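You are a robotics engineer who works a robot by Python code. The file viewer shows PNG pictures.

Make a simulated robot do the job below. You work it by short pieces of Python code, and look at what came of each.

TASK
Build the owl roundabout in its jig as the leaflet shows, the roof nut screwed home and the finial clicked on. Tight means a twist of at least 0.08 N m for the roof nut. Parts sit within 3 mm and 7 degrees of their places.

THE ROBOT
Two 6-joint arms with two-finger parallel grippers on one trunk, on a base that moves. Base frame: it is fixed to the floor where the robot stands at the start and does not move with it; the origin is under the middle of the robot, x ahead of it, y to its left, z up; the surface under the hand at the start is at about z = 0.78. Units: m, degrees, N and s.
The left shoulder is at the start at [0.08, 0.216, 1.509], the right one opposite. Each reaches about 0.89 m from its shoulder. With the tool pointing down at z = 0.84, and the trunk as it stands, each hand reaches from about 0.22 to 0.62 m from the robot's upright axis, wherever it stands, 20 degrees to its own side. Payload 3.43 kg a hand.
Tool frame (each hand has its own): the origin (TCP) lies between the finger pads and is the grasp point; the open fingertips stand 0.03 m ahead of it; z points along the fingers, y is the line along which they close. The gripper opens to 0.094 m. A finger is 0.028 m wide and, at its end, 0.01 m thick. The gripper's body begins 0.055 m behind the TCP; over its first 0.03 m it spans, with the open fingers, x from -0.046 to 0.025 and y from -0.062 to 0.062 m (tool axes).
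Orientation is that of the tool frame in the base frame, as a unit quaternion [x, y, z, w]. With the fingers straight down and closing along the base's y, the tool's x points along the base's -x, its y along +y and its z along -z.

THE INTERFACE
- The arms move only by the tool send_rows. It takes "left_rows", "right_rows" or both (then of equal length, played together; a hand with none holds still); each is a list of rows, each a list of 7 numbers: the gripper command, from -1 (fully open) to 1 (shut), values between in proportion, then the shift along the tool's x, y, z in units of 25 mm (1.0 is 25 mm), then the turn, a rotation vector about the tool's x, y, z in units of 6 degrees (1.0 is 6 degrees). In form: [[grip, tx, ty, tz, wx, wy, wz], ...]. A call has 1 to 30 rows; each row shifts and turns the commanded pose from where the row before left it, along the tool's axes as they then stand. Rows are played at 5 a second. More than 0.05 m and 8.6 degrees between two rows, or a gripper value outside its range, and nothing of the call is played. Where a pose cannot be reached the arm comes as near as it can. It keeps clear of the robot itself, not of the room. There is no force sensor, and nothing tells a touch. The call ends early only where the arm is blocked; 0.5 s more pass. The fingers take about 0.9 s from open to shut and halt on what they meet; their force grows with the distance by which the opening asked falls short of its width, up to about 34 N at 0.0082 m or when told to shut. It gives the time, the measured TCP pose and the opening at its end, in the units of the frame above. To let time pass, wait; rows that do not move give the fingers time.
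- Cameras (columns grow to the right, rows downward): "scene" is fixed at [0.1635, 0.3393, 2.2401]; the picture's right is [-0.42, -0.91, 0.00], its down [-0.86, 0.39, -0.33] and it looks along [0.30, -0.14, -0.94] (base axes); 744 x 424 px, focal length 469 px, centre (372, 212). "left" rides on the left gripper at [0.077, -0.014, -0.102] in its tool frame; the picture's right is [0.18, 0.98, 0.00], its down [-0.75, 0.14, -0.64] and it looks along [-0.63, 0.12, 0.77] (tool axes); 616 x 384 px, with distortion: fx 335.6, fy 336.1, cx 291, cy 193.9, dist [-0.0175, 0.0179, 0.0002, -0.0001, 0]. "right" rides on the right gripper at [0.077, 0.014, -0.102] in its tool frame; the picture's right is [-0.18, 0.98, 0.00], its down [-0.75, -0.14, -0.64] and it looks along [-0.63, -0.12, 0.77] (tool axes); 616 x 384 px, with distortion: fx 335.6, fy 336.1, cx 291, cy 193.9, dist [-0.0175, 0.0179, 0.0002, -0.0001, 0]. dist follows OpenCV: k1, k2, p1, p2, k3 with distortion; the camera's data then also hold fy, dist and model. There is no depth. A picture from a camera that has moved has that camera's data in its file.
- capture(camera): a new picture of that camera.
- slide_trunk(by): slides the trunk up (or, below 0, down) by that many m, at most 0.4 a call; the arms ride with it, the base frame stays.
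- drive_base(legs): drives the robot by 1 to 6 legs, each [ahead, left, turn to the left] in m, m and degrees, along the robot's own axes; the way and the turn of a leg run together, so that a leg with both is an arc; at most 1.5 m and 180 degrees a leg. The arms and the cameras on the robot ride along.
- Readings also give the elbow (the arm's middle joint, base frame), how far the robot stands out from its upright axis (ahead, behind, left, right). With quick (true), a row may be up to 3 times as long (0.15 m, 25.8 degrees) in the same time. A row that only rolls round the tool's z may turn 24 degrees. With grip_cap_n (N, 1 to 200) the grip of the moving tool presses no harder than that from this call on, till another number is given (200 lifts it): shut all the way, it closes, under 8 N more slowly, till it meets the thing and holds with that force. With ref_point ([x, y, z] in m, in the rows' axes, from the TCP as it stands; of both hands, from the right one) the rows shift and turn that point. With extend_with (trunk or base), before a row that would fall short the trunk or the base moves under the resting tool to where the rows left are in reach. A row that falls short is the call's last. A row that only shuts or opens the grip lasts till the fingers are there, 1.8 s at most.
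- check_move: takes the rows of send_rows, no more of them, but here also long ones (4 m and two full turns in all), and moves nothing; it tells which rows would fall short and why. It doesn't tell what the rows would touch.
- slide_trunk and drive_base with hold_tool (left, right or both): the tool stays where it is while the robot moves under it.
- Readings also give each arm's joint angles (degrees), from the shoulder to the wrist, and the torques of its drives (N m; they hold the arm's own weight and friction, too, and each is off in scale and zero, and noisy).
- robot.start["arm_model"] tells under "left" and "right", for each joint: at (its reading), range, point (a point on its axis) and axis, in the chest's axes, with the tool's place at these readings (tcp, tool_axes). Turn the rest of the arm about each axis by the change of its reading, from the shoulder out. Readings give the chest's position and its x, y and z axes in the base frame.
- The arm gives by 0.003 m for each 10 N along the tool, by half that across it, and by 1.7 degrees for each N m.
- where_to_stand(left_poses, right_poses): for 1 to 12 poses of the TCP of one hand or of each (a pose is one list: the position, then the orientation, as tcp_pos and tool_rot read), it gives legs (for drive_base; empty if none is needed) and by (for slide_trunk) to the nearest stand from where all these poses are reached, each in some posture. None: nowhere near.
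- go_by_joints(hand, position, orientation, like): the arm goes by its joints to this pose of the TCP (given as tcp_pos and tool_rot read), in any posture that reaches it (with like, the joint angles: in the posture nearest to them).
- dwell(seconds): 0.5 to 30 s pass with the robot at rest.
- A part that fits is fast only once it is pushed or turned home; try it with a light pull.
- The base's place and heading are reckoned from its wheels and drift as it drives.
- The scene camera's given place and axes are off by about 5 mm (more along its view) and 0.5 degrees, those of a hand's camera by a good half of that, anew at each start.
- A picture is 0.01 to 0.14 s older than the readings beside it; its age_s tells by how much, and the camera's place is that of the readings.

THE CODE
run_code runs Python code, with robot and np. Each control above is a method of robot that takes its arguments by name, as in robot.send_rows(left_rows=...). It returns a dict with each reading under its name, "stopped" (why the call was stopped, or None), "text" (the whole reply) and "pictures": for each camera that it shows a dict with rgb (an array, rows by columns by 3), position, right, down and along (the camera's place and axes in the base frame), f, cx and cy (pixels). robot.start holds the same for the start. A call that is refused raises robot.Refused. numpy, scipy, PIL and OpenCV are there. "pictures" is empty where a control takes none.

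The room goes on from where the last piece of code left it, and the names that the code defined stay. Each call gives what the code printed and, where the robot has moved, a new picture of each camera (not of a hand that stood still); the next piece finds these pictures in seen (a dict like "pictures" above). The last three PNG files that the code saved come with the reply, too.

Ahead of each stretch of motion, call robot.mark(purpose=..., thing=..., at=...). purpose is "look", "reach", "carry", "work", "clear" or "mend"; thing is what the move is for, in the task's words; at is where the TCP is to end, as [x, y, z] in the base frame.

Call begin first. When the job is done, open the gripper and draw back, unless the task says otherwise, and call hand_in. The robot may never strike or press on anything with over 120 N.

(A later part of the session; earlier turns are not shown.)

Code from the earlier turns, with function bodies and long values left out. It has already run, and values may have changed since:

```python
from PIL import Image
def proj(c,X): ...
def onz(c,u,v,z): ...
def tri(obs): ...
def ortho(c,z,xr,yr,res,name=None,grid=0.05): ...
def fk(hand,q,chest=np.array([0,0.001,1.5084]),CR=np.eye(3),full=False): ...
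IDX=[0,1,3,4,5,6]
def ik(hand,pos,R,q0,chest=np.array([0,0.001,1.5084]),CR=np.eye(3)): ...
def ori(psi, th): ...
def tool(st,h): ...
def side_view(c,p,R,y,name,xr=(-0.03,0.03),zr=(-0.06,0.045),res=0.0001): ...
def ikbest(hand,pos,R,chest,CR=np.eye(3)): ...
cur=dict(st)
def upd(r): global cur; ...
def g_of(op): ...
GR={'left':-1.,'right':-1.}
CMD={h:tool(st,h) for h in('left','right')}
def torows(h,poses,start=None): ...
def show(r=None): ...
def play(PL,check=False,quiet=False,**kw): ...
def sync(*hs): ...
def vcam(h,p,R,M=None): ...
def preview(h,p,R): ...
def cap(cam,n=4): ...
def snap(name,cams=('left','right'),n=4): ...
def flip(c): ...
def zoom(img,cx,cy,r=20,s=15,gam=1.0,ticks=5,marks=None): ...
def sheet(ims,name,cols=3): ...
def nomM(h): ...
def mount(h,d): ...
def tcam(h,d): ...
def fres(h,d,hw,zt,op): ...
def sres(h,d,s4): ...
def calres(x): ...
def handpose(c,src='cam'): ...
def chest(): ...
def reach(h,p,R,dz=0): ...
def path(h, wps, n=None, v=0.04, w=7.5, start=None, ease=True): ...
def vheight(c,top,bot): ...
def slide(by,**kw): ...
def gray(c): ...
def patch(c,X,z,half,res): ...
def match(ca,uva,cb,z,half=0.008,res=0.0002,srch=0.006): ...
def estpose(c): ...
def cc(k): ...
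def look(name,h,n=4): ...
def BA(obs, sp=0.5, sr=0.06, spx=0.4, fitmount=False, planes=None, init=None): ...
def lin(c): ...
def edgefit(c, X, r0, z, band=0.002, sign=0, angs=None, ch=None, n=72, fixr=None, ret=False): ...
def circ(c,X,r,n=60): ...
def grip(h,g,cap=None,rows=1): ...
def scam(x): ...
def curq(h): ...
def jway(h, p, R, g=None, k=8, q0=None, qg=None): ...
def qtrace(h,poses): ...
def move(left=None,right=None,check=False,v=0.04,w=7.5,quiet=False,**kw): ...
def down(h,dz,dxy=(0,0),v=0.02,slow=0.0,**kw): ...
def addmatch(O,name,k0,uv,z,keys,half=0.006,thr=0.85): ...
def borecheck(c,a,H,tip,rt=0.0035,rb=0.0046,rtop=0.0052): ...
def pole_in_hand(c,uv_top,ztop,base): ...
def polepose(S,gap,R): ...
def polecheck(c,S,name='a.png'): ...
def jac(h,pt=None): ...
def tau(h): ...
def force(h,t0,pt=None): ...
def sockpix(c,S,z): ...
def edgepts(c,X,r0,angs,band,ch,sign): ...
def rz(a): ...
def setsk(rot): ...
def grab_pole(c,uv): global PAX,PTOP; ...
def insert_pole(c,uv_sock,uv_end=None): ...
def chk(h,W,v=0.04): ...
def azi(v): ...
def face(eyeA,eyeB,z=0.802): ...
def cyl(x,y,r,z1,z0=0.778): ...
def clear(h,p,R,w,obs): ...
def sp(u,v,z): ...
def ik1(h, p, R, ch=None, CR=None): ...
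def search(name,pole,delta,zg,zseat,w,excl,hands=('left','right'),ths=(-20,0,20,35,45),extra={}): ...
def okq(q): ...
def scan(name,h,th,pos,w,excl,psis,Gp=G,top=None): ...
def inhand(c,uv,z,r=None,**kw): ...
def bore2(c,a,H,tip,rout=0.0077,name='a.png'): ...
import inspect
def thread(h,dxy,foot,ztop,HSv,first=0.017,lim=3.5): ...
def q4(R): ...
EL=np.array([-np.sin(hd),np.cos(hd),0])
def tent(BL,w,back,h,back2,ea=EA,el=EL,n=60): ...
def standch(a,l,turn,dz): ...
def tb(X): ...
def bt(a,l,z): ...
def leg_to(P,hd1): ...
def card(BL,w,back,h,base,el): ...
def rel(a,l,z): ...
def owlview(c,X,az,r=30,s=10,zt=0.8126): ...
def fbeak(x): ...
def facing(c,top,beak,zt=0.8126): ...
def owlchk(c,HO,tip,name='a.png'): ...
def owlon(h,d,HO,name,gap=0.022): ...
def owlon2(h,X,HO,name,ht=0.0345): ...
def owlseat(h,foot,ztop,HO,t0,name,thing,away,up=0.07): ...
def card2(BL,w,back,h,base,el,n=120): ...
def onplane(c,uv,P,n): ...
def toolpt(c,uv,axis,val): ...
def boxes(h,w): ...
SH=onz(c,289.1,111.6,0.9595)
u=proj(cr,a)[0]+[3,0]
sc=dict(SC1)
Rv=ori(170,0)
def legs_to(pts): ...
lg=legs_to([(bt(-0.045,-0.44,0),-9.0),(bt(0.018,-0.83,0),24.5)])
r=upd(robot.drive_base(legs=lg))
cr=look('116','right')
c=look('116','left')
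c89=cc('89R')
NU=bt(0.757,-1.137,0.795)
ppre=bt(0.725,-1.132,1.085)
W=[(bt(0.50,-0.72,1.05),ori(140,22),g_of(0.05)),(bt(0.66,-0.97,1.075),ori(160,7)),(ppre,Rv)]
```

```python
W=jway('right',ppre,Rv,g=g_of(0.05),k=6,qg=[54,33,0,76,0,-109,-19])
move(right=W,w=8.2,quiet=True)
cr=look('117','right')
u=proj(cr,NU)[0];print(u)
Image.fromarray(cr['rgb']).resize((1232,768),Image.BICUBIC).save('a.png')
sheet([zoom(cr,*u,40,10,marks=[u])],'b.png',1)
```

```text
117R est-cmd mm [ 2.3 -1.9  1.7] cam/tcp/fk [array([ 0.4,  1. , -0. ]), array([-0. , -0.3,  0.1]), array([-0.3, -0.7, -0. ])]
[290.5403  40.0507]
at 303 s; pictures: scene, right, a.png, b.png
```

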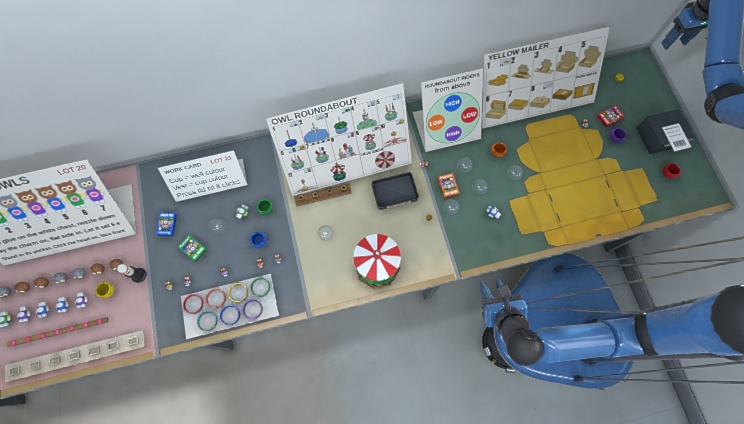

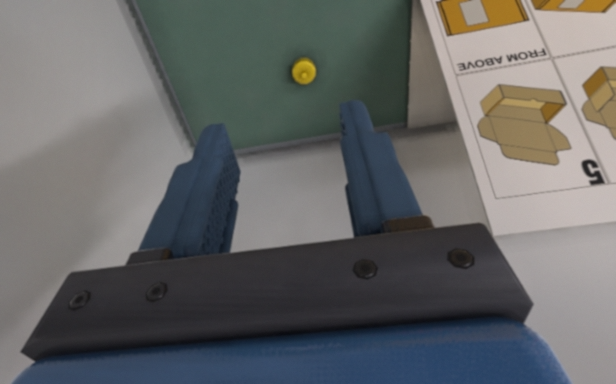

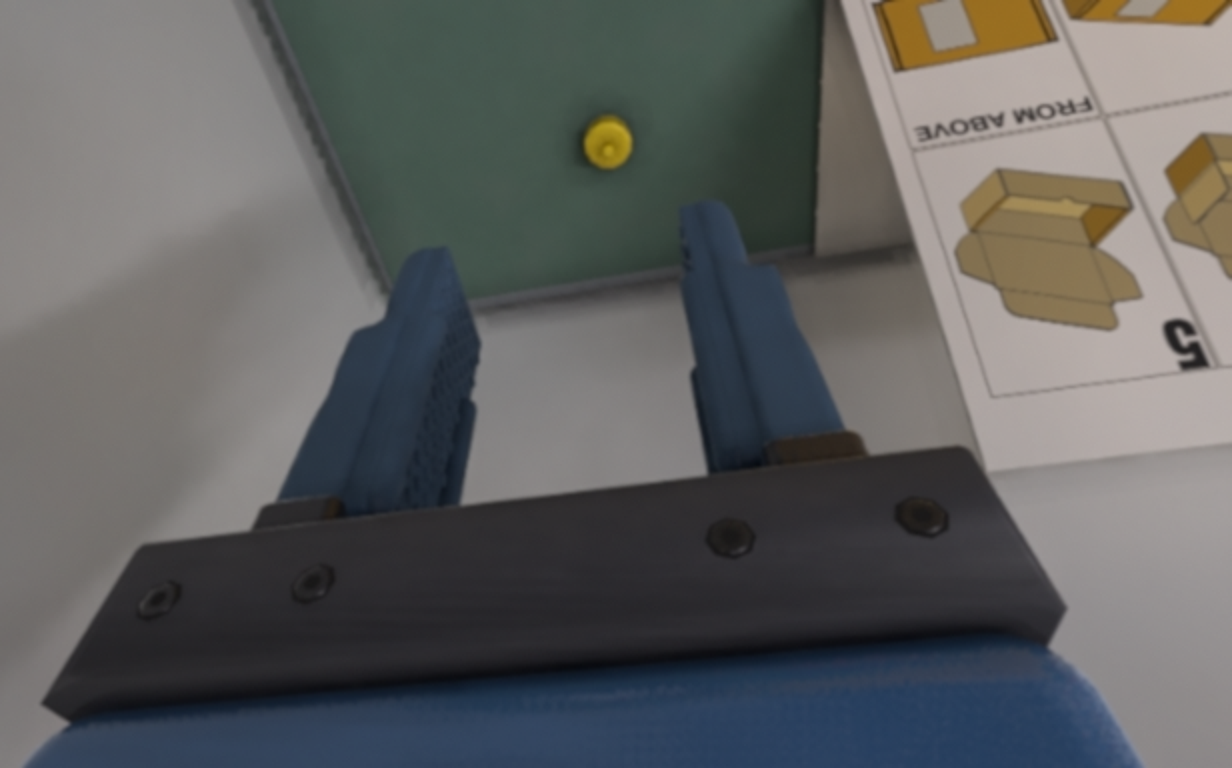

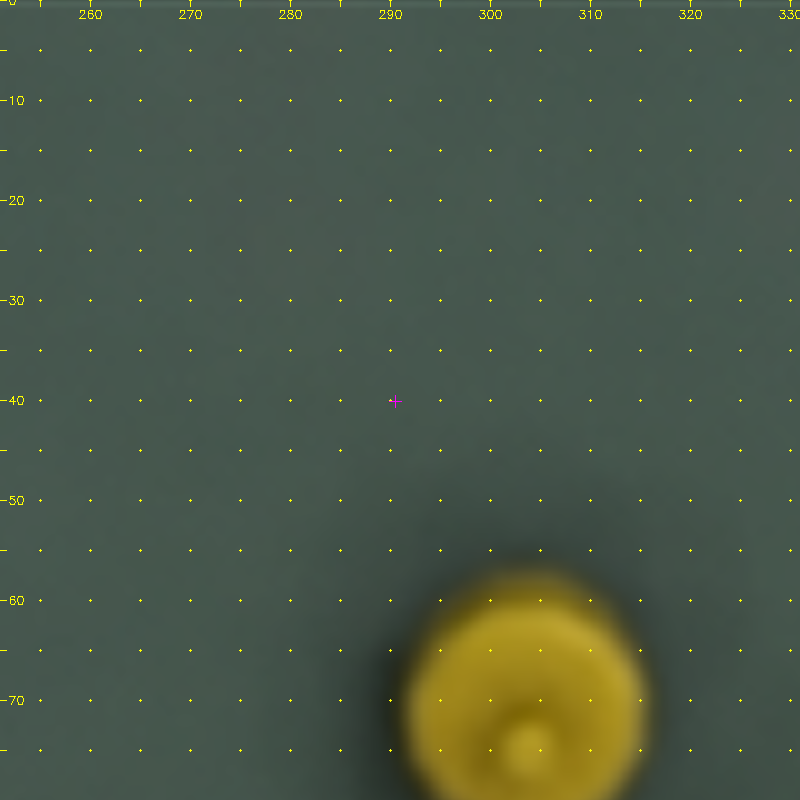

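```python
c117=cr
NU=onz(cr,303.8,72.5,0.793);print(tb(NU),np.linalg.norm(onz(cr,291.5,72,0.793)-onz(cr,316,72,0.793)))
print('leaflet base edge',tb(onz(cr,411,2,0.78)),tb(onz(cr,407,127,0.78)),'bench corner',tb(onz(cr,195,148,0.778)),tb(onz(cr,300,143,0.778)))
ch,CR=chest()
for dz in(-0.2,-0.23,-0.25,-0.27,-0.30):
    print(dz,[None if q is None else q[IDX].round().tolist() for q in(ik1('right',np.r_[NU[:2],z],Rv,ch+[0,0,dz],CR) for z in(0.812,0.86))],round(CMD['right'][0][2]+dz,3),round(cur['right_elbow'][2]+dz,3),round(cur['left_elbow'][2]+dz,3),tb(np.array(cur['right_elbow'])))
print('printer',tb(onz(sc,645,118,0.778)),tb(onz(sc,650,153.5,0.778)),[tb(onplane(sc,uv,onz(sc,650,153.5,0.778),EL)) for uv in((647,117.5),(662,146))],tb(onz(sc,636.5,127.5,0.778)))
```

```text
[ 0.796 -1.128  0.793] 0.029042544700353203
leaflet base edge [ 0.746 -1.003  0.78 ] [ 0.9   -1.001  0.78 ] bench corner [ 0.881 -1.3    0.778] [ 0.9   -1.15   0.778]
-0.2 [[52.0, 48.0, 37.0, -0.0, -84.0, -16.0], [52.0, 46.0, 49.0, -0.0, -95.0, -16.0]] 0.887 1.02 0.941 [ 0.432 -1.036  1.22 ]
-0.23 [[52.0, 46.0, 45.0, -0.0, -91.0, -16.0], [52.0, 46.0, 54.0, -0.0, -100.0, -16.0]] 0.857 0.99 0.911 [ 0.432 -1.036  1.22 ]
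-0.25 [[52.0, 46.0, 49.0, -0.0, -95.0, -16.0], [52.0, 46.0, 57.0, -0.0, -103.0, -16.0]] 0.837 0.97 0.891 [ 0.432 -1.036  1.22 ]
-0.27 [[52.0, 46.0, 53.0, -0.0, -99.0, -16.0], [52.0, 47.0, 59.0, -0.0, -106.0, -16.0]] 0.817 0.95 0.871 [ 0.432 -1.036  1.22 ]
-0.3 [[52.0, 46.0, 57.0, -0.0, -104.0, -16.0], [52.0, 48.0, 62.0, -0.0, -111.0, -16.0]] 0.787 0.92 0.841 [ 0.432 -1.036  1.22 ]
printer [ 0.611 -1.15   0.778] [ 0.48  -1.105  0.778] [array([ 0.585, -1.105,  0.845]), array([ 0.474, -1.105,  0.845])] [ 0.584 -1.105  0.778]
at 303 s; pictures: none, as the robot has not moved
```

```python
slide(-0.22)
cr=look('118','right')
u=proj(cr,NU)[0];print(u)
sheet([zoom(cr,*u,36,12,gam=0.8,marks=[circ(cr,NU,0.0145),circ(cr,np.r_[NU[:2],0.778],0.0145)]),zoom(c117,303.8,72,18,24,gam=0.8)],'b.png',2)
```

```text
left tcp [ 0.1855 -0.014   0.8408] err mm [ 0.6 -1.1  1.1] deg [ 0.09  0.05 -0.1 ] open 0.0312 q [46.0, -12.0, 0.0, 120.3, 46.1, -101.4, 104.7] tau [0.89, 4.27, -1.16, 6.23, 0.88, 0.31, -0.2]
right tcp [ 0.6222 -0.8803  0.8674] err mm [0.3 1.1 0.7] deg [-0.15 -0.04 -0.02] open 0.0496 q [54.2, 33.2, 0.0, 76.6, 0.2, -109.8, -18.4] tau [-1.09, 18.02, -0.42, 6.7, 0.06, 0.05, -0.04]
t 305.6 stopped None chest [-0.019, -0.4629, 1.2829] base [-0.0178, -0.4625, 25.7]
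118R est-cmd mm [-0.1  0.8  0.8] cam/tcp/fk [array([ 0.4,  0.4, -0.2]), array([ 0.4,  0.3, -0.1]), array([-0.8, -0.7,  0.3])]
[312.2687 190.9258]
at 306 s; pictures: scene, right, left, b.png
```

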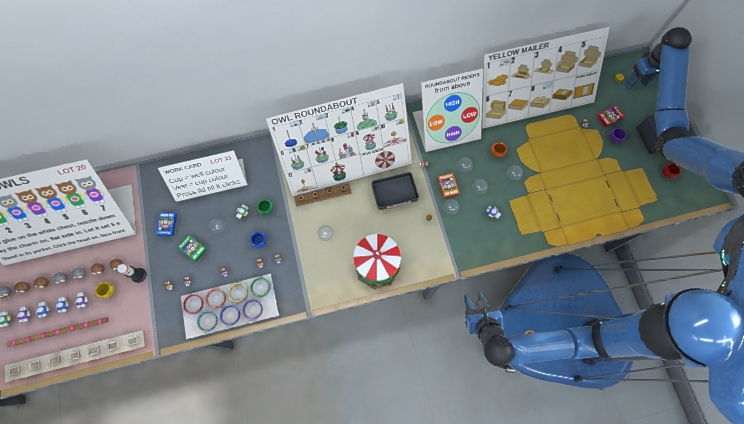

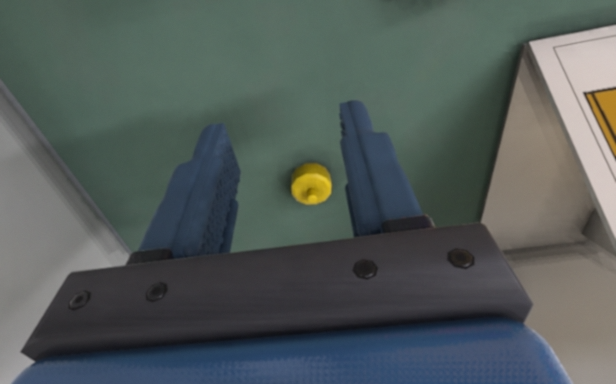

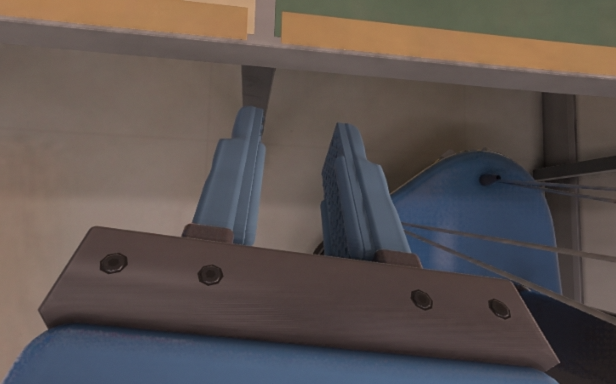

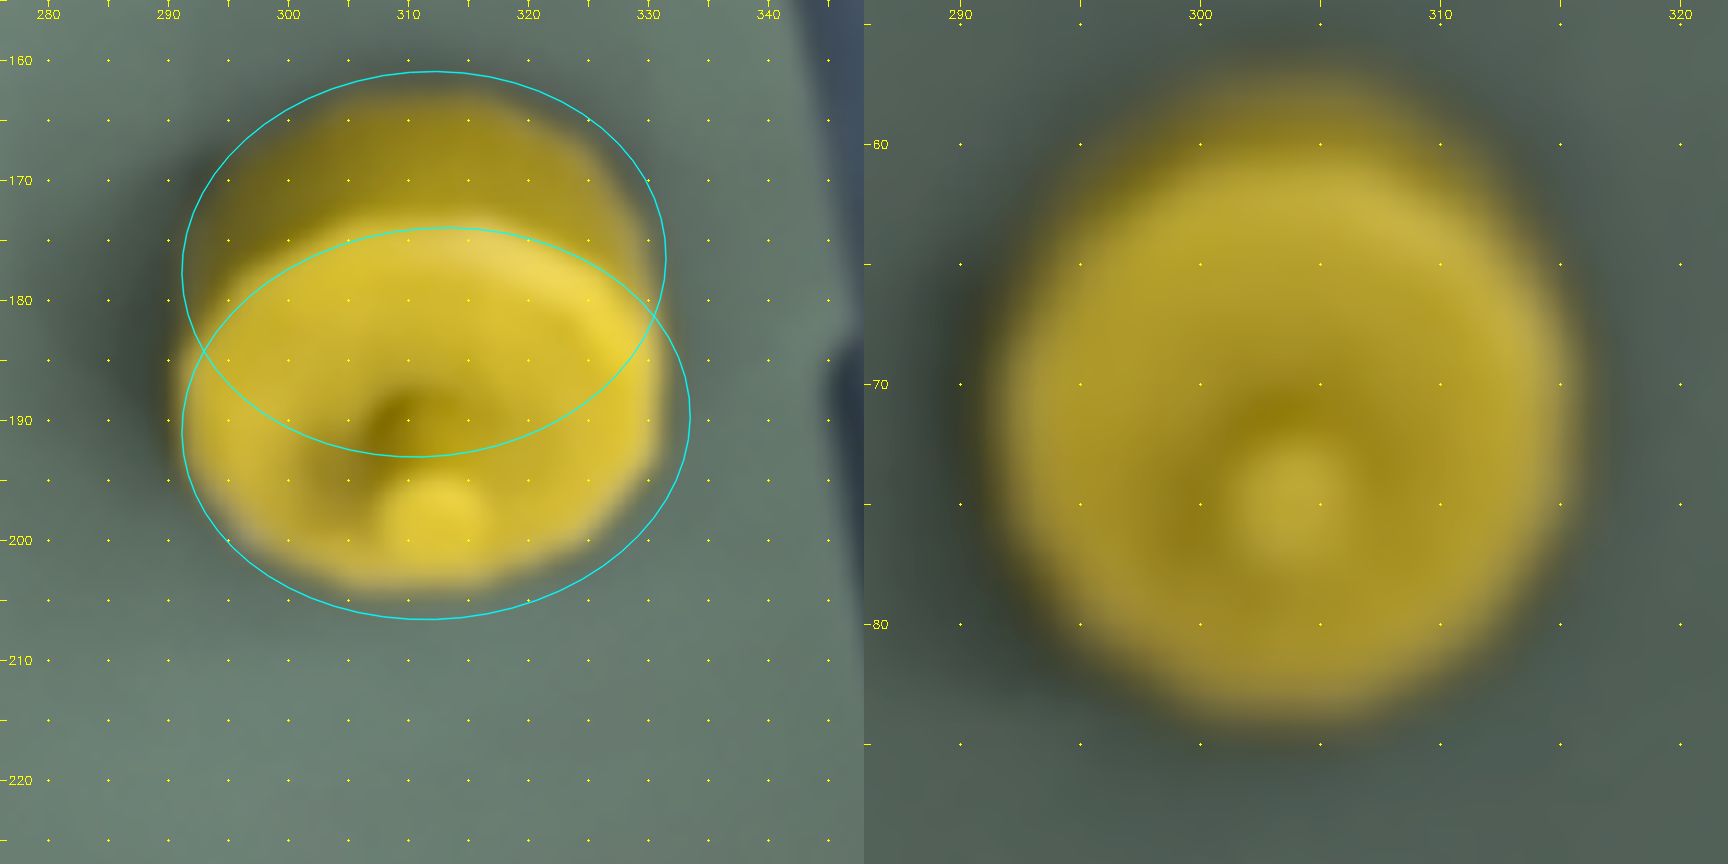

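```python
c118=cr
Xt,e=tri([(c117,303.6,72.1),(cr,310.9,188.7)]);Xp,e2=tri([(c117,303.7,75.0),(cr,312.2,198.5)]);print(Xt,e,Xp,e2)
Vv=[(305,173.3),(316.5,172.5),(325.5,176.5),(330.8,184.5),(330.5,194),(324.5,200.5),(315.5,204.3),(305.5,204.3),(296.5,200.3),(291,193),(290.5,185),(295.5,177.5)]
Pv=np.array([onz(cr,*v,Xt[2]) for v in Vv]);m=Pv.mean(0);print(m,np.linalg.norm(Pv-m,axis=1).round(4),(np.degrees(np.arctan2(Pv[:,1]-m[1],Pv[:,0]-m[0]))%30).round())
for zt in(0.790,0.792,0.794):
    X=onz(cr,310.9,188.7,zt);print(zt,proj(cr,np.r_[X[:2],0.778]+0.0135*np.array([np.cos(np.radians(170)),np.sin(np.radians(170)),0])))
```

```text
[ 0.691  -0.889   0.7896] [array([-0.3,  0. ]), array([ 0.5, -0. ])] [ 0.6903 -0.8887  0.8009] [array([-0.,  0.]), array([ 0.1, -0. ])]
[ 0.6912 -0.8896  0.7896] [0.0143 0.0148 0.0146 0.0143 0.0149 0.0147 0.0147 0.0145 0.0142 0.0141 0.0145 0.0147] [27. 26. 28. 26. 22. 24. 25. 27. 26. 24. 25. 26.]
0.79 [[307.2875 162.9575]]
0.792 [[307.1405 161.0082]]
0.794 [[306.9923 159.0412]]
at 306 s; pictures: none, as the robot has not moved
```

```python
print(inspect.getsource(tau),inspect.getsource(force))
NU=onz(cr,310.9,188.7,0.7905)
Rv=ori(160.5,0);pg=np.r_[NU[:2],0.7815+0.03]
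robot.mark(purpose='reach',thing='roof nut',at=list(pg))
move(right=[(pg+[-0.008,0.001,0.036],Rv,g_of(0.045),0.022),(pg+[0,0,0.022],Rv,g_of(0.045),0.012),(pg+[0,0,0.004],Rv,g_of(0.045),0.008)],quiet=True)
cr=look('119','right');print(cr['p'],pg)
u=proj(cr,NU)[0];print(u)
sheet([zoom(cr,*u,44,10,gam=0.8,marks=[circ(cr,NU,0.0145),proj(cr,np.array([NU,np.r_[NU[:2],0.801]]))])],'b.png',1)
```

```text
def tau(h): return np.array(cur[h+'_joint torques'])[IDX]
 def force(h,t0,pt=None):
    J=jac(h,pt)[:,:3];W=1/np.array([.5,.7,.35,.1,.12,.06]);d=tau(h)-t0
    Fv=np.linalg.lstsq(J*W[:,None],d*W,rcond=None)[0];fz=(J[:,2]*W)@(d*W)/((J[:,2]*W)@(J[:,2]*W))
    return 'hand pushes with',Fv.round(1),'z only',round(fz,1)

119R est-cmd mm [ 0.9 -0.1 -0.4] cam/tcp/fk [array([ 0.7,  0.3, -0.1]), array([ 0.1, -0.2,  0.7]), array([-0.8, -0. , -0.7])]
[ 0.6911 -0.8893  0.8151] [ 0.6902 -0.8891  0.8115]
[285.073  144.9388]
at 308 s; pictures: scene, right, b.png
```

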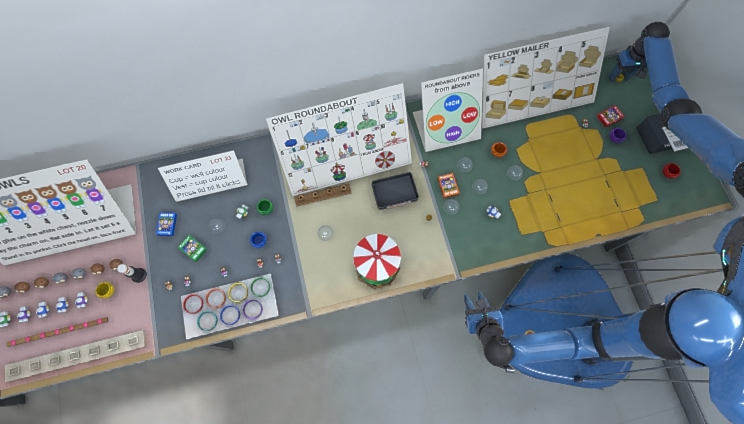

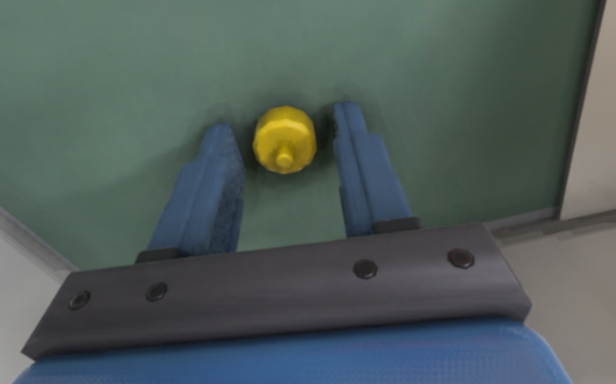

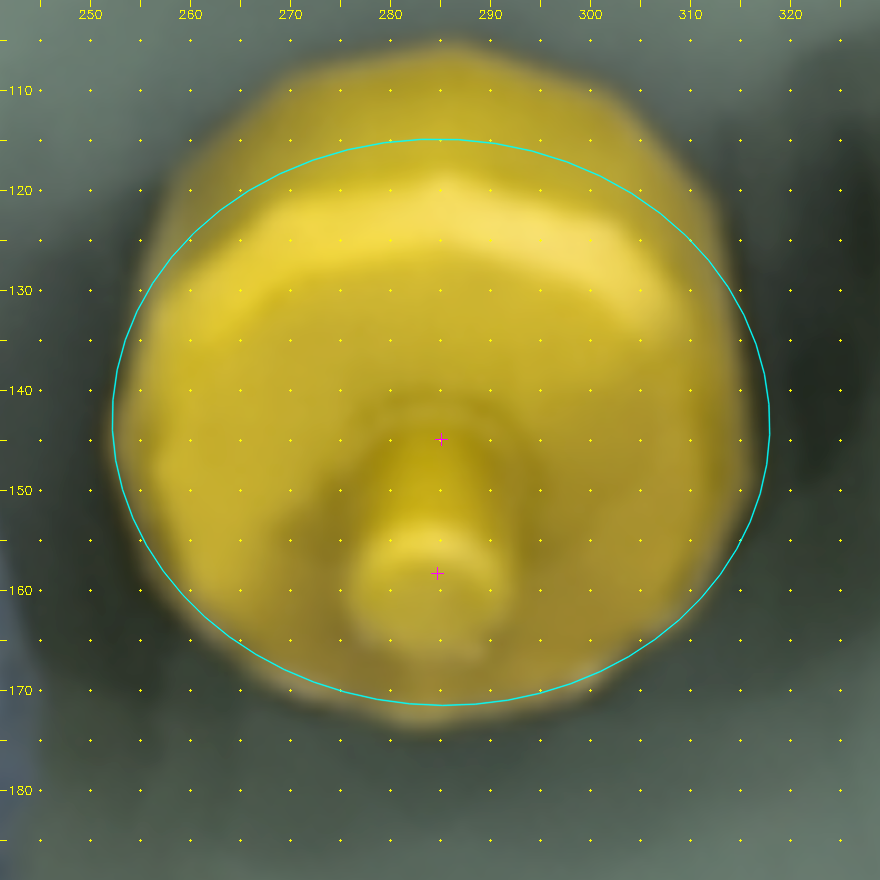

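```python
c119=cr
Vv=[(285,118.5),(301.5,122.5),(312.5,133.5),(316.5,147),(311,161.5),(299.5,170.8),(283,174.3),(268,169.5),(256.5,159.5),(251.8,145),(256.5,131),(269,121)]
Pv=np.array([onz(cr,*v,0.7905) for v in Vv]);m=Pv.mean(0);az=np.degrees(np.arctan2(Pv[:,1]-m[1],Pv[:,0]-m[0]))%30;print(m,np.linalg.norm(Pv-m,axis=1).round(4),az.round(),az.mean())
print(tri([(c117,303.7,75.0),(c118,312.2,199.5),(cr,284,162)]))
ps=az.mean()+15+120;print('flat direction',ps)
Rv=ori(ps,0) if abs(ps-160.5)<6 else Rv
pg=np.r_[m[:2],0.7815+0.03]
move(right=[(pg,Rv,GR['right'],0.003)],quiet=True)
grip('right',1,cap=15)
cr=look('120','right');print(cr['p'],pg)
sheet([zoom(cr,284,148,44,10,gam=0.8,marks=[circ(cr,np.r_[cr['p'][:2],0.7905],0.0143),proj(cr,np.array([np.r_[cr['p'][:2],0.7905],np.r_[cr['p'][:2],0.803]]))])],'b.png',1)
```

```text
[ 0.6909 -0.89    0.7905] [0.0139 0.0142 0.014  0.0143 0.0144 0.0148 0.0151 0.0145 0.0144 0.0144 0.0143 0.0142] [28. 28. 29.  0. 27. 28. 27. 28. 27. 26. 26. 26.] 25.00212725186093
(array([ 0.6892, -0.8886,  0.804 ]), [array([-0.2,  0.1]), array([-0.1,  0.9]), array([ 0.5, -1.8])])
flat direction 160.00212725186094
left tcp [ 0.1846 -0.0126  0.8403] err mm [-0.3  0.3  0.6] deg [ 0.09  0.05 -0.1 ] open 0.0312 q [46.0, -12.0, 0.0, 120.2, 46.0, -101.3, 104.6] tau [0.91, 5.28, -1.37, 6.5, 0.96, 0.15, -0.18]
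right tcp [ 0.6907 -0.8899  0.8094] err mm [-0.2  0.1 -2.1] deg [0.15 0.21 0.41] open 0.0276 q [51.8, 46.9, 0.0, 41.3, 0.1, -88.4, -6.5] tau [-1.04, 22.31, -1.06, 6.62, 0.04, 0.03, -0.1]
t 310.2 stopped None chest [-0.0189, -0.4629, 1.2829] base [-0.0179, -0.4625, 25.7]
120R est-cmd mm [-0.6  0.4 -1.2] cam/tcp/fk [array([0.5, 0.7, 0.8]), array([ 0.4, -0.3, -0.9]), array([-0.9, -0.4,  0.1])]
[ 0.6903 -0.8896  0.8103] [ 0.6909 -0.89    0.8115]
at 310 s; pictures: scene, right, b.png
```

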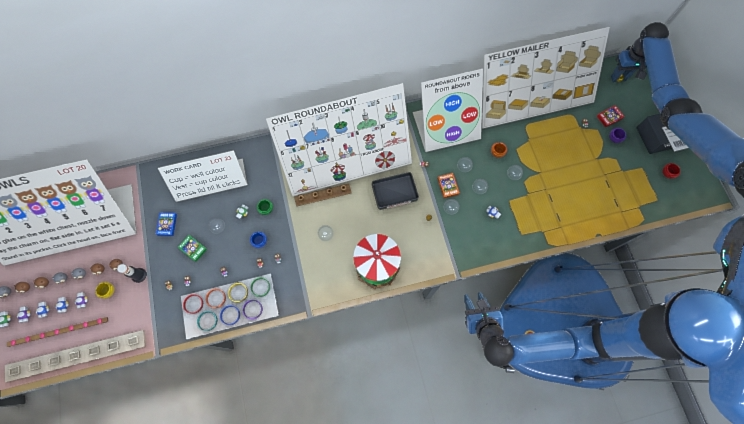

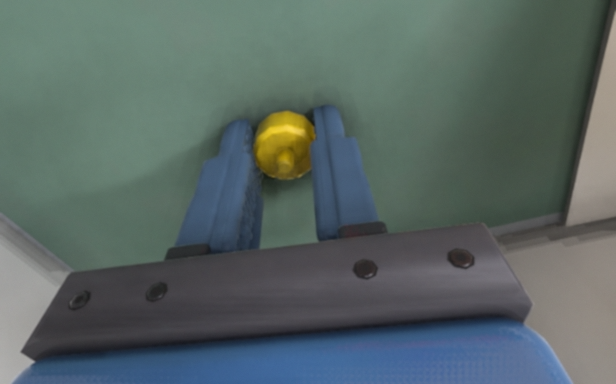

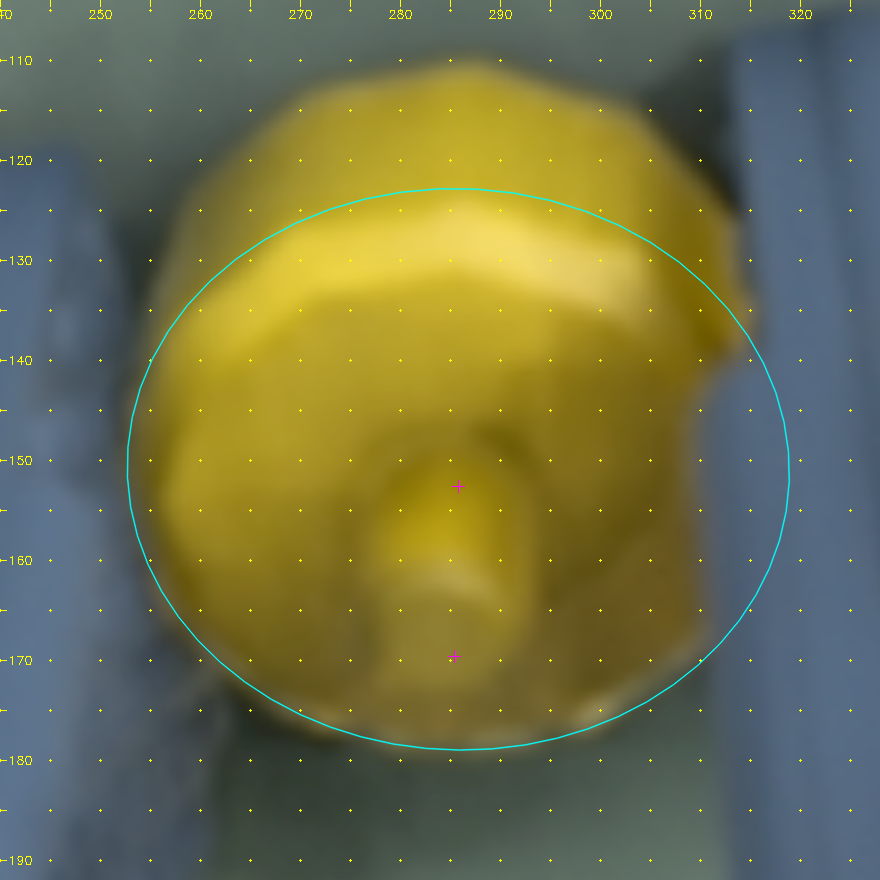

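```python
c120=cr
HN=inhand(cr,(285.3,152.0),0.7905);HNB=HN+[0,0,0.0125]
p,R=CMD['right']
robot.mark(purpose='carry',thing='roof nut',at=list(np.r_[SH[:2],0.9595+0.03]))
move(right=[(p+[0,0,0.015],R,1,0.008),(bt(0.74,-1.125,0.85),R,1,0.025)],quiet=True)
print(cur['trunk travel left (down, up)'])
slide(min(0.222,cur['trunk travel left (down, up)'][1]-0.002))
cr=look('121','right')
sheet([zoom(c120,284,148,44,8,gam=0.8),zoom(cr,284,148,44,8,gam=0.8)],'b.png',2)
for st in((-0.03,-0.05,0,0.056),(-0.03,-0.12,0,0.056),(-0.05,-0.12,0,0.056),(-0.03,0.05,0,0.056)):
    ch,CR=standch(*st)
    print(st,[None if q is None else q[IDX].round().tolist() for q in [ik1('right',np.r_[SH[:2],z],ori(170,0),ch,CR) for z in(1.03,0.98)]+[ik1('right',np.array([0.5015,-0.013,0.82]),ori(170,0),ch,CR)]])
```

```text
in hand [ 0.0003 -0.0002  0.0198]
[-0.614, 0.226]
left tcp [ 0.1855 -0.0146  1.061 ] err mm [ 0.6 -1.7 -0.7] deg [ 0.09  0.05 -0.1 ] open 0.0312 q [46.0, -12.1, 0.0, 120.3, 46.0, -101.2, 104.6] tau [1.06, 5.29, -1.17, 6.6, 1.14, 0.04, -0.13]
right tcp [ 0.6372 -0.8744  1.0727] err mm [1.6 0.8 0.7] deg [-0.02 -0.08  0.04] open 0.0275 q [52.8, 34.4, 0.0, 71.4, 0.1, -106.0, -7.5] tau [-1.42, 19.2, -0.78, 7.25, 0.0, -0.03, -0.13]
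t 315.1 stopped None chest [-0.0184, -0.464, 1.5052] base [-0.0179, -0.4625, 25.7]
121R est-cmd mm [0.7 0.6 0.7] cam/tcp/fk [array([-0.6,  0.5, -0.3]), array([ 0.9,  0.2, -0. ]), array([-0.3, -0.7,  0.3])]
(-0.03, -0.05, 0, 0.056) [[-30.0, 0.0, 113.0, 0.0, -113.0, 29.0], [-30.0, -1.0, 106.0, 0.0, -104.0, 29.0], [4.0, 14.0, 57.0, 0.0, -71.0, -5.0]]
(-0.03, -0.12, 0, 0.056) [[-39.0, 6.0, 106.0, 0.0, -112.0, 38.0], [-39.0, 5.0, 99.0, 0.0, -104.0, 38.0], [-6.0, 14.0, 57.0, 0.0, -71.0, 5.0]]
(-0.05, -0.12, 0, 0.056) [[-37.0, 9.0, 103.0, 0.0, -112.0, 36.0], [-37.0, 7.0, 96.0, 0.0, -103.0, 36.0], [-6.0, 18.0, 51.0, 0.0, -69.0, 5.0]]
(-0.03, 0.05, 0, 0.056) [[-13.0, -5.0, 119.0, 0.0, -114.0, 13.0], [-13.0, -7.0, 112.0, 0.0, -105.0, 13.0], [17.0, 18.0, 51.0, -0.0, -69.0, -18.0]]
at 315 s; pictures: scene, right, left, b.png
```

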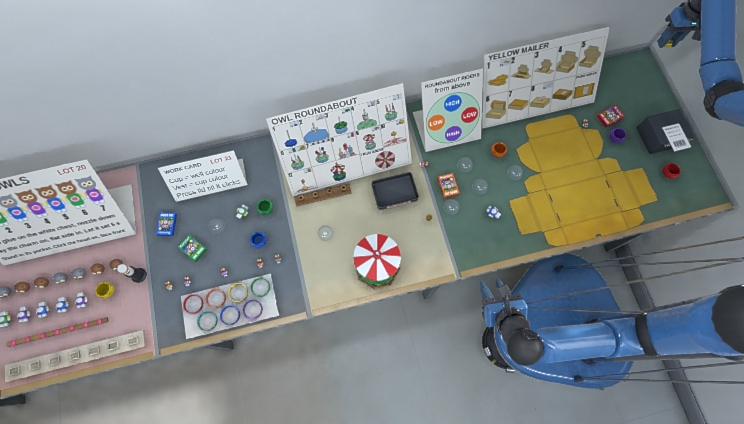

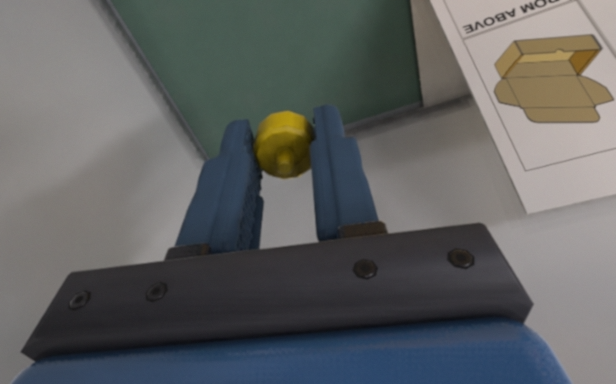

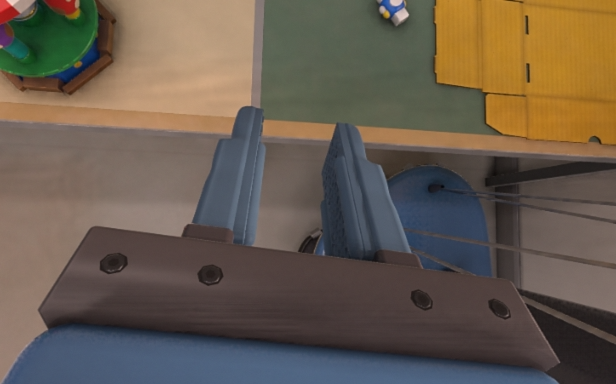

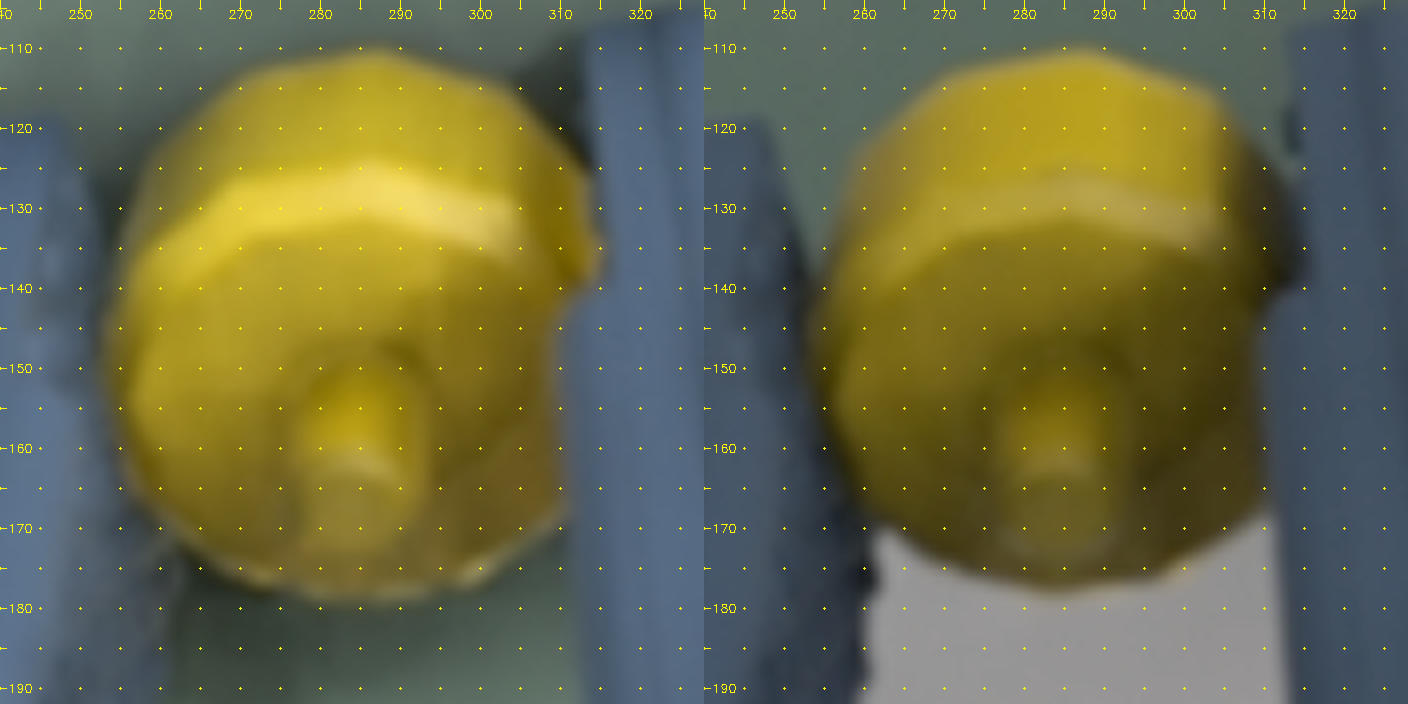

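```python
h0=cur['robot x, y, heading'][2]
W=jway('right',rel(0.43,-0.19,1.015),ori(h0+338,0),g=1,k=8,qg=[-3,5,0,105,0,-110,-158])
move(right=W,w=10,quick=True,quiet=True)
lg=legs_to([(bt(-0.05,-0.47,0),-4.0),(bt(-0.04,-0.10,0),-10.5)]);print(lg)
r=upd(robot.drive_base(legs=lg));print(r['stopped']);sync();show()
cr=look('122','right');c=look('122','left')
Image.fromarray(cr['rgb']).resize((1232,768),Image.BICUBIC).save('a.png')
print(tb(cr['p']),proj(cr,SH),proj(c,SH))
```

```text
[[0.06059051037931473, 0.3657853933045165, -29.7], [0.028384539607039346, 0.36904514345984335, -6.5]]
None
left tcp [0.4902 0.5147 1.0617] err mm [0. 0. 0.] deg [0. 0. 0.] open 0.0312 q [46.0, -12.0, 0.0, 120.3, 46.0, -101.3, 104.6] tau [1.16, 5.23, -0.56, 6.05, 1.13, 0.08, -0.23]
right tcp [0.4493 0.008  1.0124] err mm [0. 0. 0.] deg [0. 0. 0.] open 0.0275 q [-4.5, 0.9, 0.0, 109.1, -0.4, -110.0, -153.2] tau [-2.04, 9.42, -0.61, 6.72, -0.12, 0.07, -0.04]
t 325.3 stopped None chest [0.0591, 0.2757, 1.5047] base [0.0603, 0.2773, -10.9]
122R est-cmd mm [-0.4 -0.7 -0.4] cam/tcp/fk [array([ 1. , -0.7, -0.5]), array([0.4, 0.7, 0.4]), array([-1.4, -0. ,  0.1])]
122L est-cmd mm [ 0.5 -0.4  0.1] cam/tcp/fk [array([ 1.1, -0.3,  0.1]), array([-0.5,  0.4, -0.1]), array([-0.5, -0.2,  0. ])]
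[ 0.401 -0.289  1.012] [[126.6312 289.7835]] [[592.5417 -11.6212]]
at 325 s; pictures: scene, right, left, a.png
```

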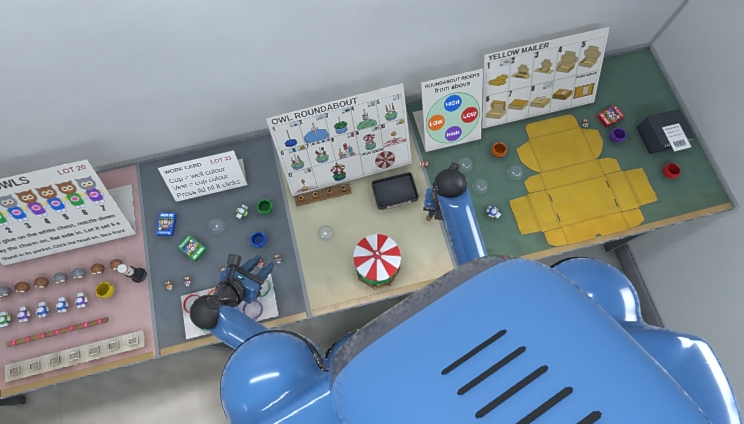

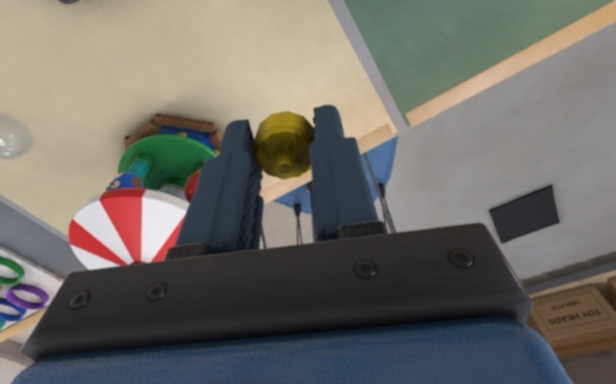

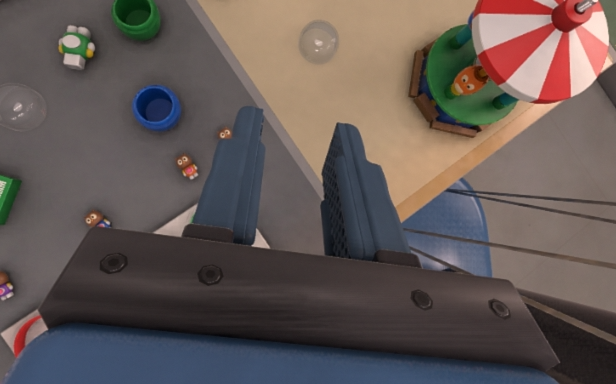

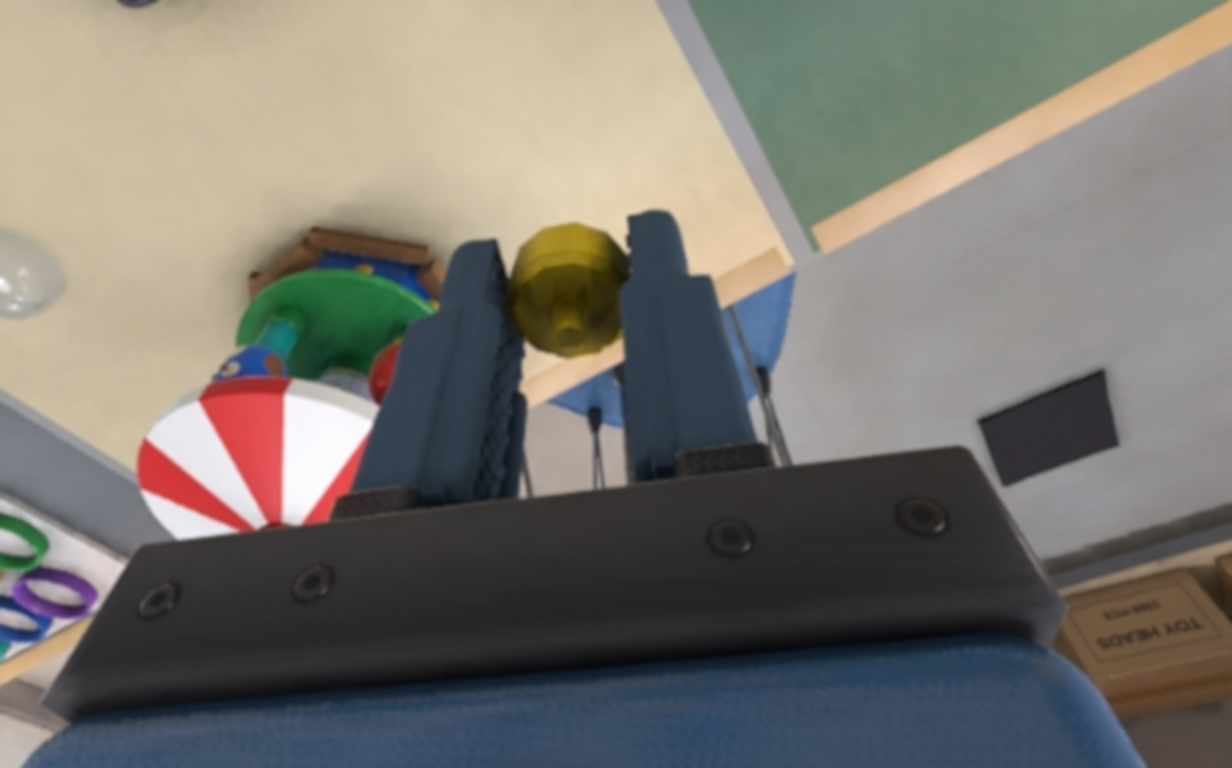

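```python
print(proj(c,np.r_[SH[:2],0.9483]))
sheet([zoom(c,577,14,24,14,marks=[circ(c,np.r_[SH[:2],0.9483],0.0125),circ(c,np.r_[SH[:2],0.935],0.0125)]),zoom(c,540,50,84,4,ticks=10,marks=[circ(c,np.r_[SH[:2],0.914],0.068)])],'b.png',2)
```

```text
[[578.6175  -2.3645]]
at 325 s; pictures: b.png
```

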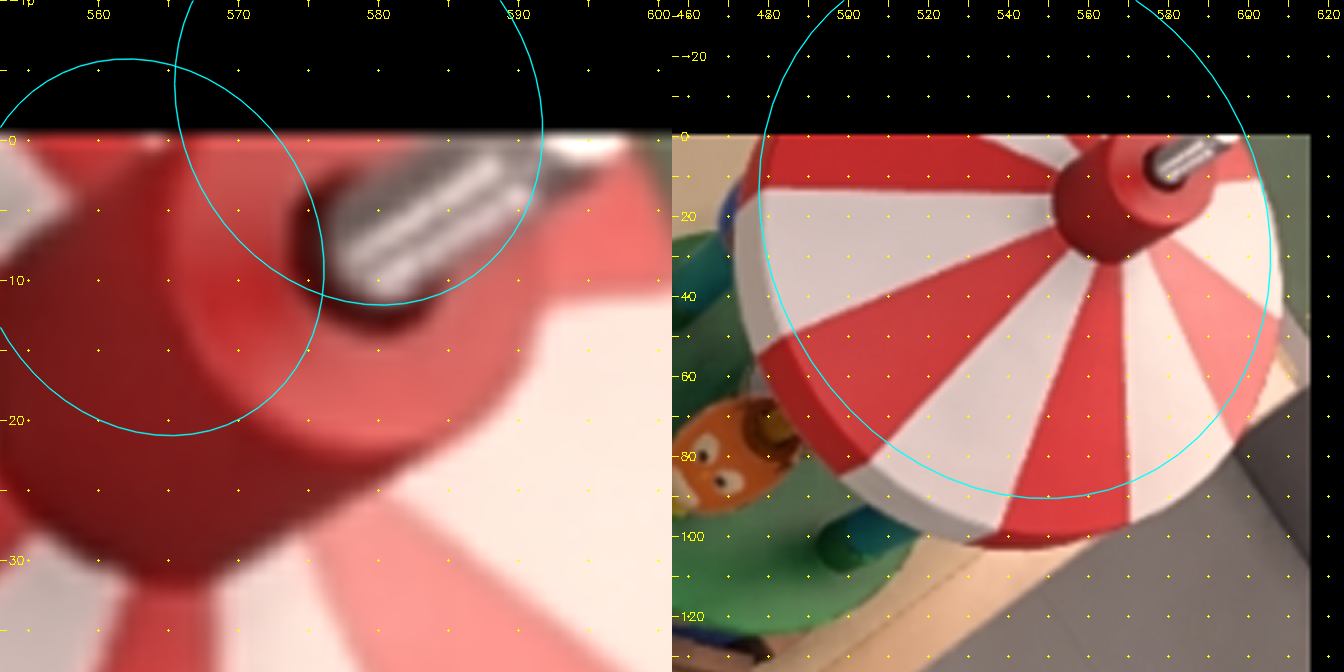

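```python
X=onz(c,578.9,7.5,0.9483);print(X,X[:2]-SH[:2]);DRIFT=X[:2]-SH[:2]
SH=np.r_[X[:2],0.9595]
q=ik1('right',np.r_[SH[:2],1.0],ori(30,0));print(q)
psi0=30+(-168-q[6])*-1 if q[6]<0 else None;print(psi0)
q=ik1('right',np.r_[SH[:2],1.0],ori(170,0));print(q)
```

```text
[0.4239 0.2097 0.9483] [-0.0061  0.0063]
None
Traceback (most recent call last):
  File "code190", line 4, in <module>
    psi0=30+(-168-q[6])*-1 if q[6]<0 else None;print(psi0)
                              ~^^^
TypeError: 'NoneType' object is not subscriptable
at 325 s; pictures: none, as the robot has not moved
```

```python
q=ik1('right',np.r_[SH[:2],1.0],ori(170,0));print(q)
J70=q[6]   # j7 at psi=170
psi_of=lambda j7:170-(j7-J70)
psi0=psi_of(-166);print(psi0)
R0=ori(psi0,0)
pf=np.r_[SH[:2],0.9595+0.024]-R0@HNB
move(right=[(pf+[0.005,-0.04,0.002],R0),(pf,R0,1,0.015)],quiet=True)
cr=look('123','right');show()
a=cr['p']+cr['R']@HNB;print(a)
u=proj(cr,SH)[0];print(u,proj(cr,np.r_[a[:2],SH[2]]))
sheet([zoom(cr,285,130,65,6,gam=0.7),zoom(cr,*u,15,26,gam=0.8,marks=[u,circ(cr,SH,0.003)])],'a.png',2)
```

```text
[ -37.1498    2.2568    0.      105.3577    0.0501 -107.5736   36.2194]
372.21936404671027
123R est-cmd mm [ 0.6 -0.5  0.8] cam/tcp/fk [array([ 1. , -1.1, -0.2]), array([-1. , -0.2,  0.6]), array([-0. ,  1.3, -0.3])]
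left tcp [0.4898 0.5143 1.0617] err mm [-0.9  0.  -0.1] deg [ 0.15  0.12 -0.08] open 0.0312 q [46.0, -12.0, 0.0, 120.3, 46.0, -101.3, 104.6] tau [0.95, 4.85, -1.18, 6.47, 1.02, 0.22, -0.18]
right tcp [0.4233 0.2088 1.0172] err mm [-1.  -0.2  0.6] deg [-0.02  0.06 -0.12] open 0.0275 q [-37.1, 2.7, 0.0, 107.9, 0.0, -110.4, -166.1] tau [-0.73, 9.82, -0.37, 6.67, 0.14, 0.06, -0.08]
t 327.6 stopped None chest [0.0594, 0.2766, 1.5043] base [0.0602, 0.2772, -10.9]
[0.4246 0.2093 0.9843]
[285.5377 113.6505] [[286.4349 112.43  ]]
at 328 s; pictures: scene, right, a.png
```

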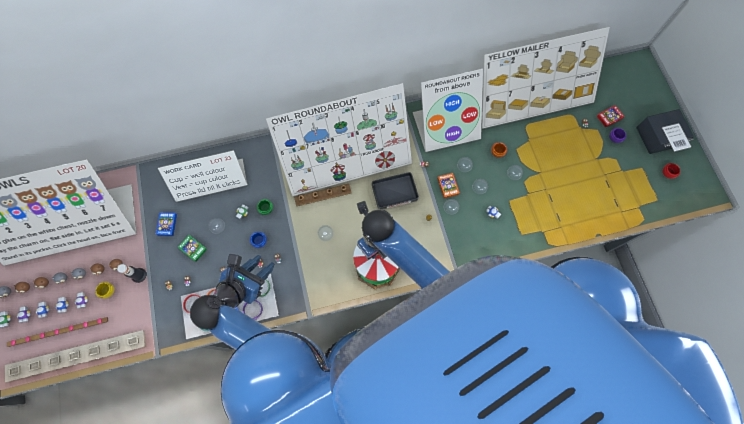

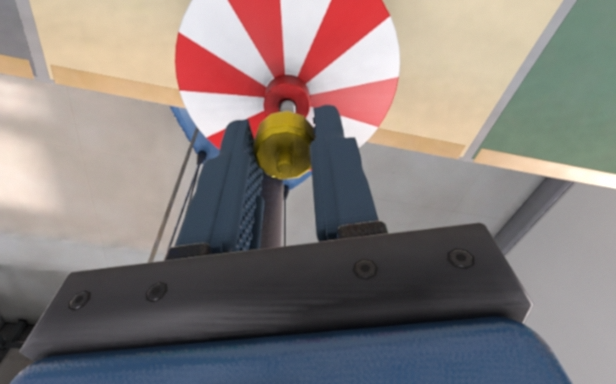

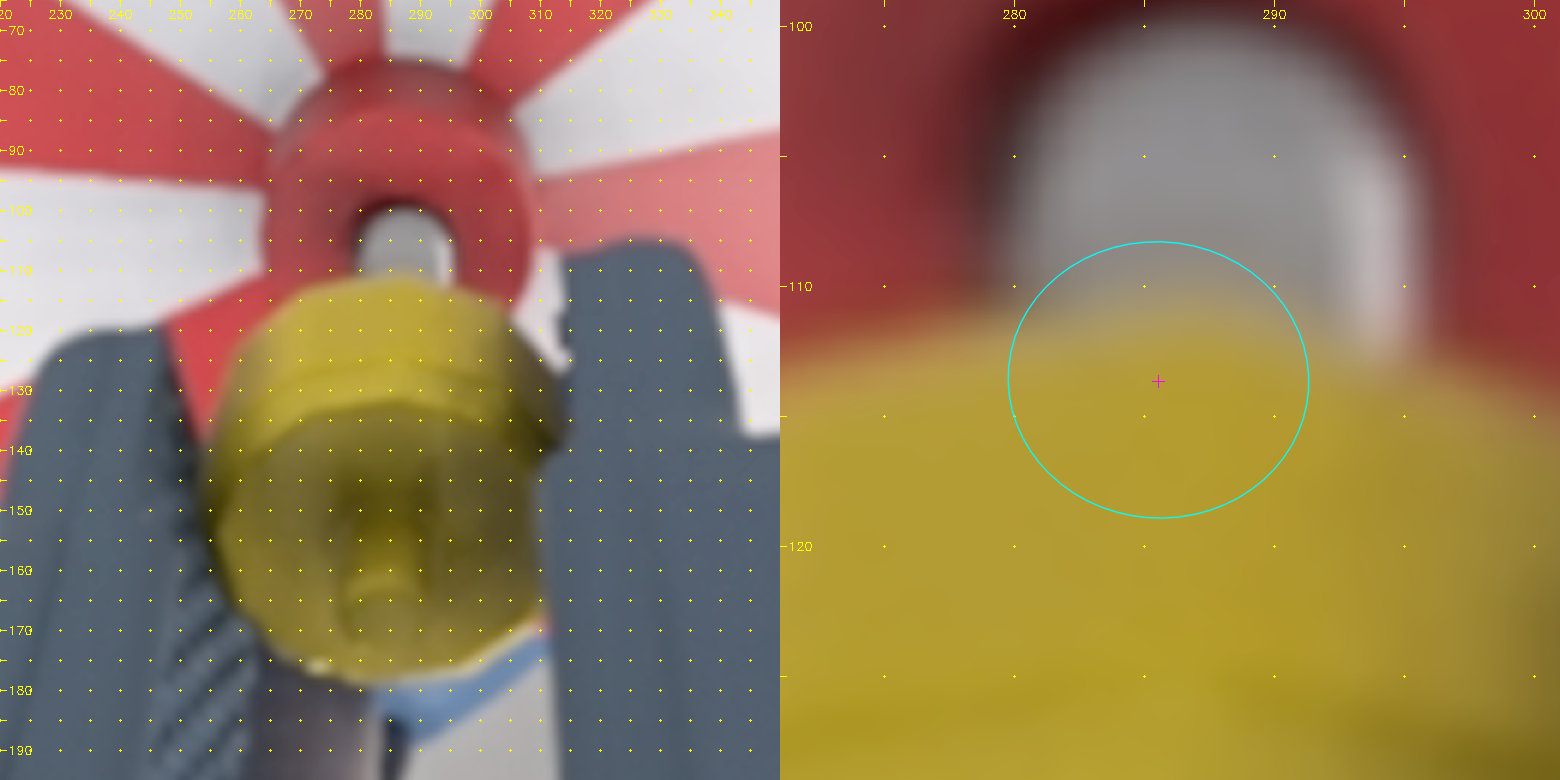

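```python
X1=onz(cr,287.3,106.2,0.9483);X2=onz(cr,286.1,104.3,0.9483);print(X1,X2,a)
sheet([zoom(cr,286,103,30,14,gam=0.8,marks=[circ(cr,X1,0.004),circ(cr,X2,0.0125),circ(cr,X2,0.005)]),zoom(cr,286,103,30,14,gam=0.8)],'a.png',2)
c82=cc('82L');Image.fromarray(c82['rgb'][215:335,410:530]).resize((960,960),Image.BICUBIC).save('b.png')
```

```text
[0.4228 0.2089 0.9483] [0.4238 0.2096 0.9483] [0.4246 0.2093 0.9843]
at 328 s; pictures: a.png, b.png
```

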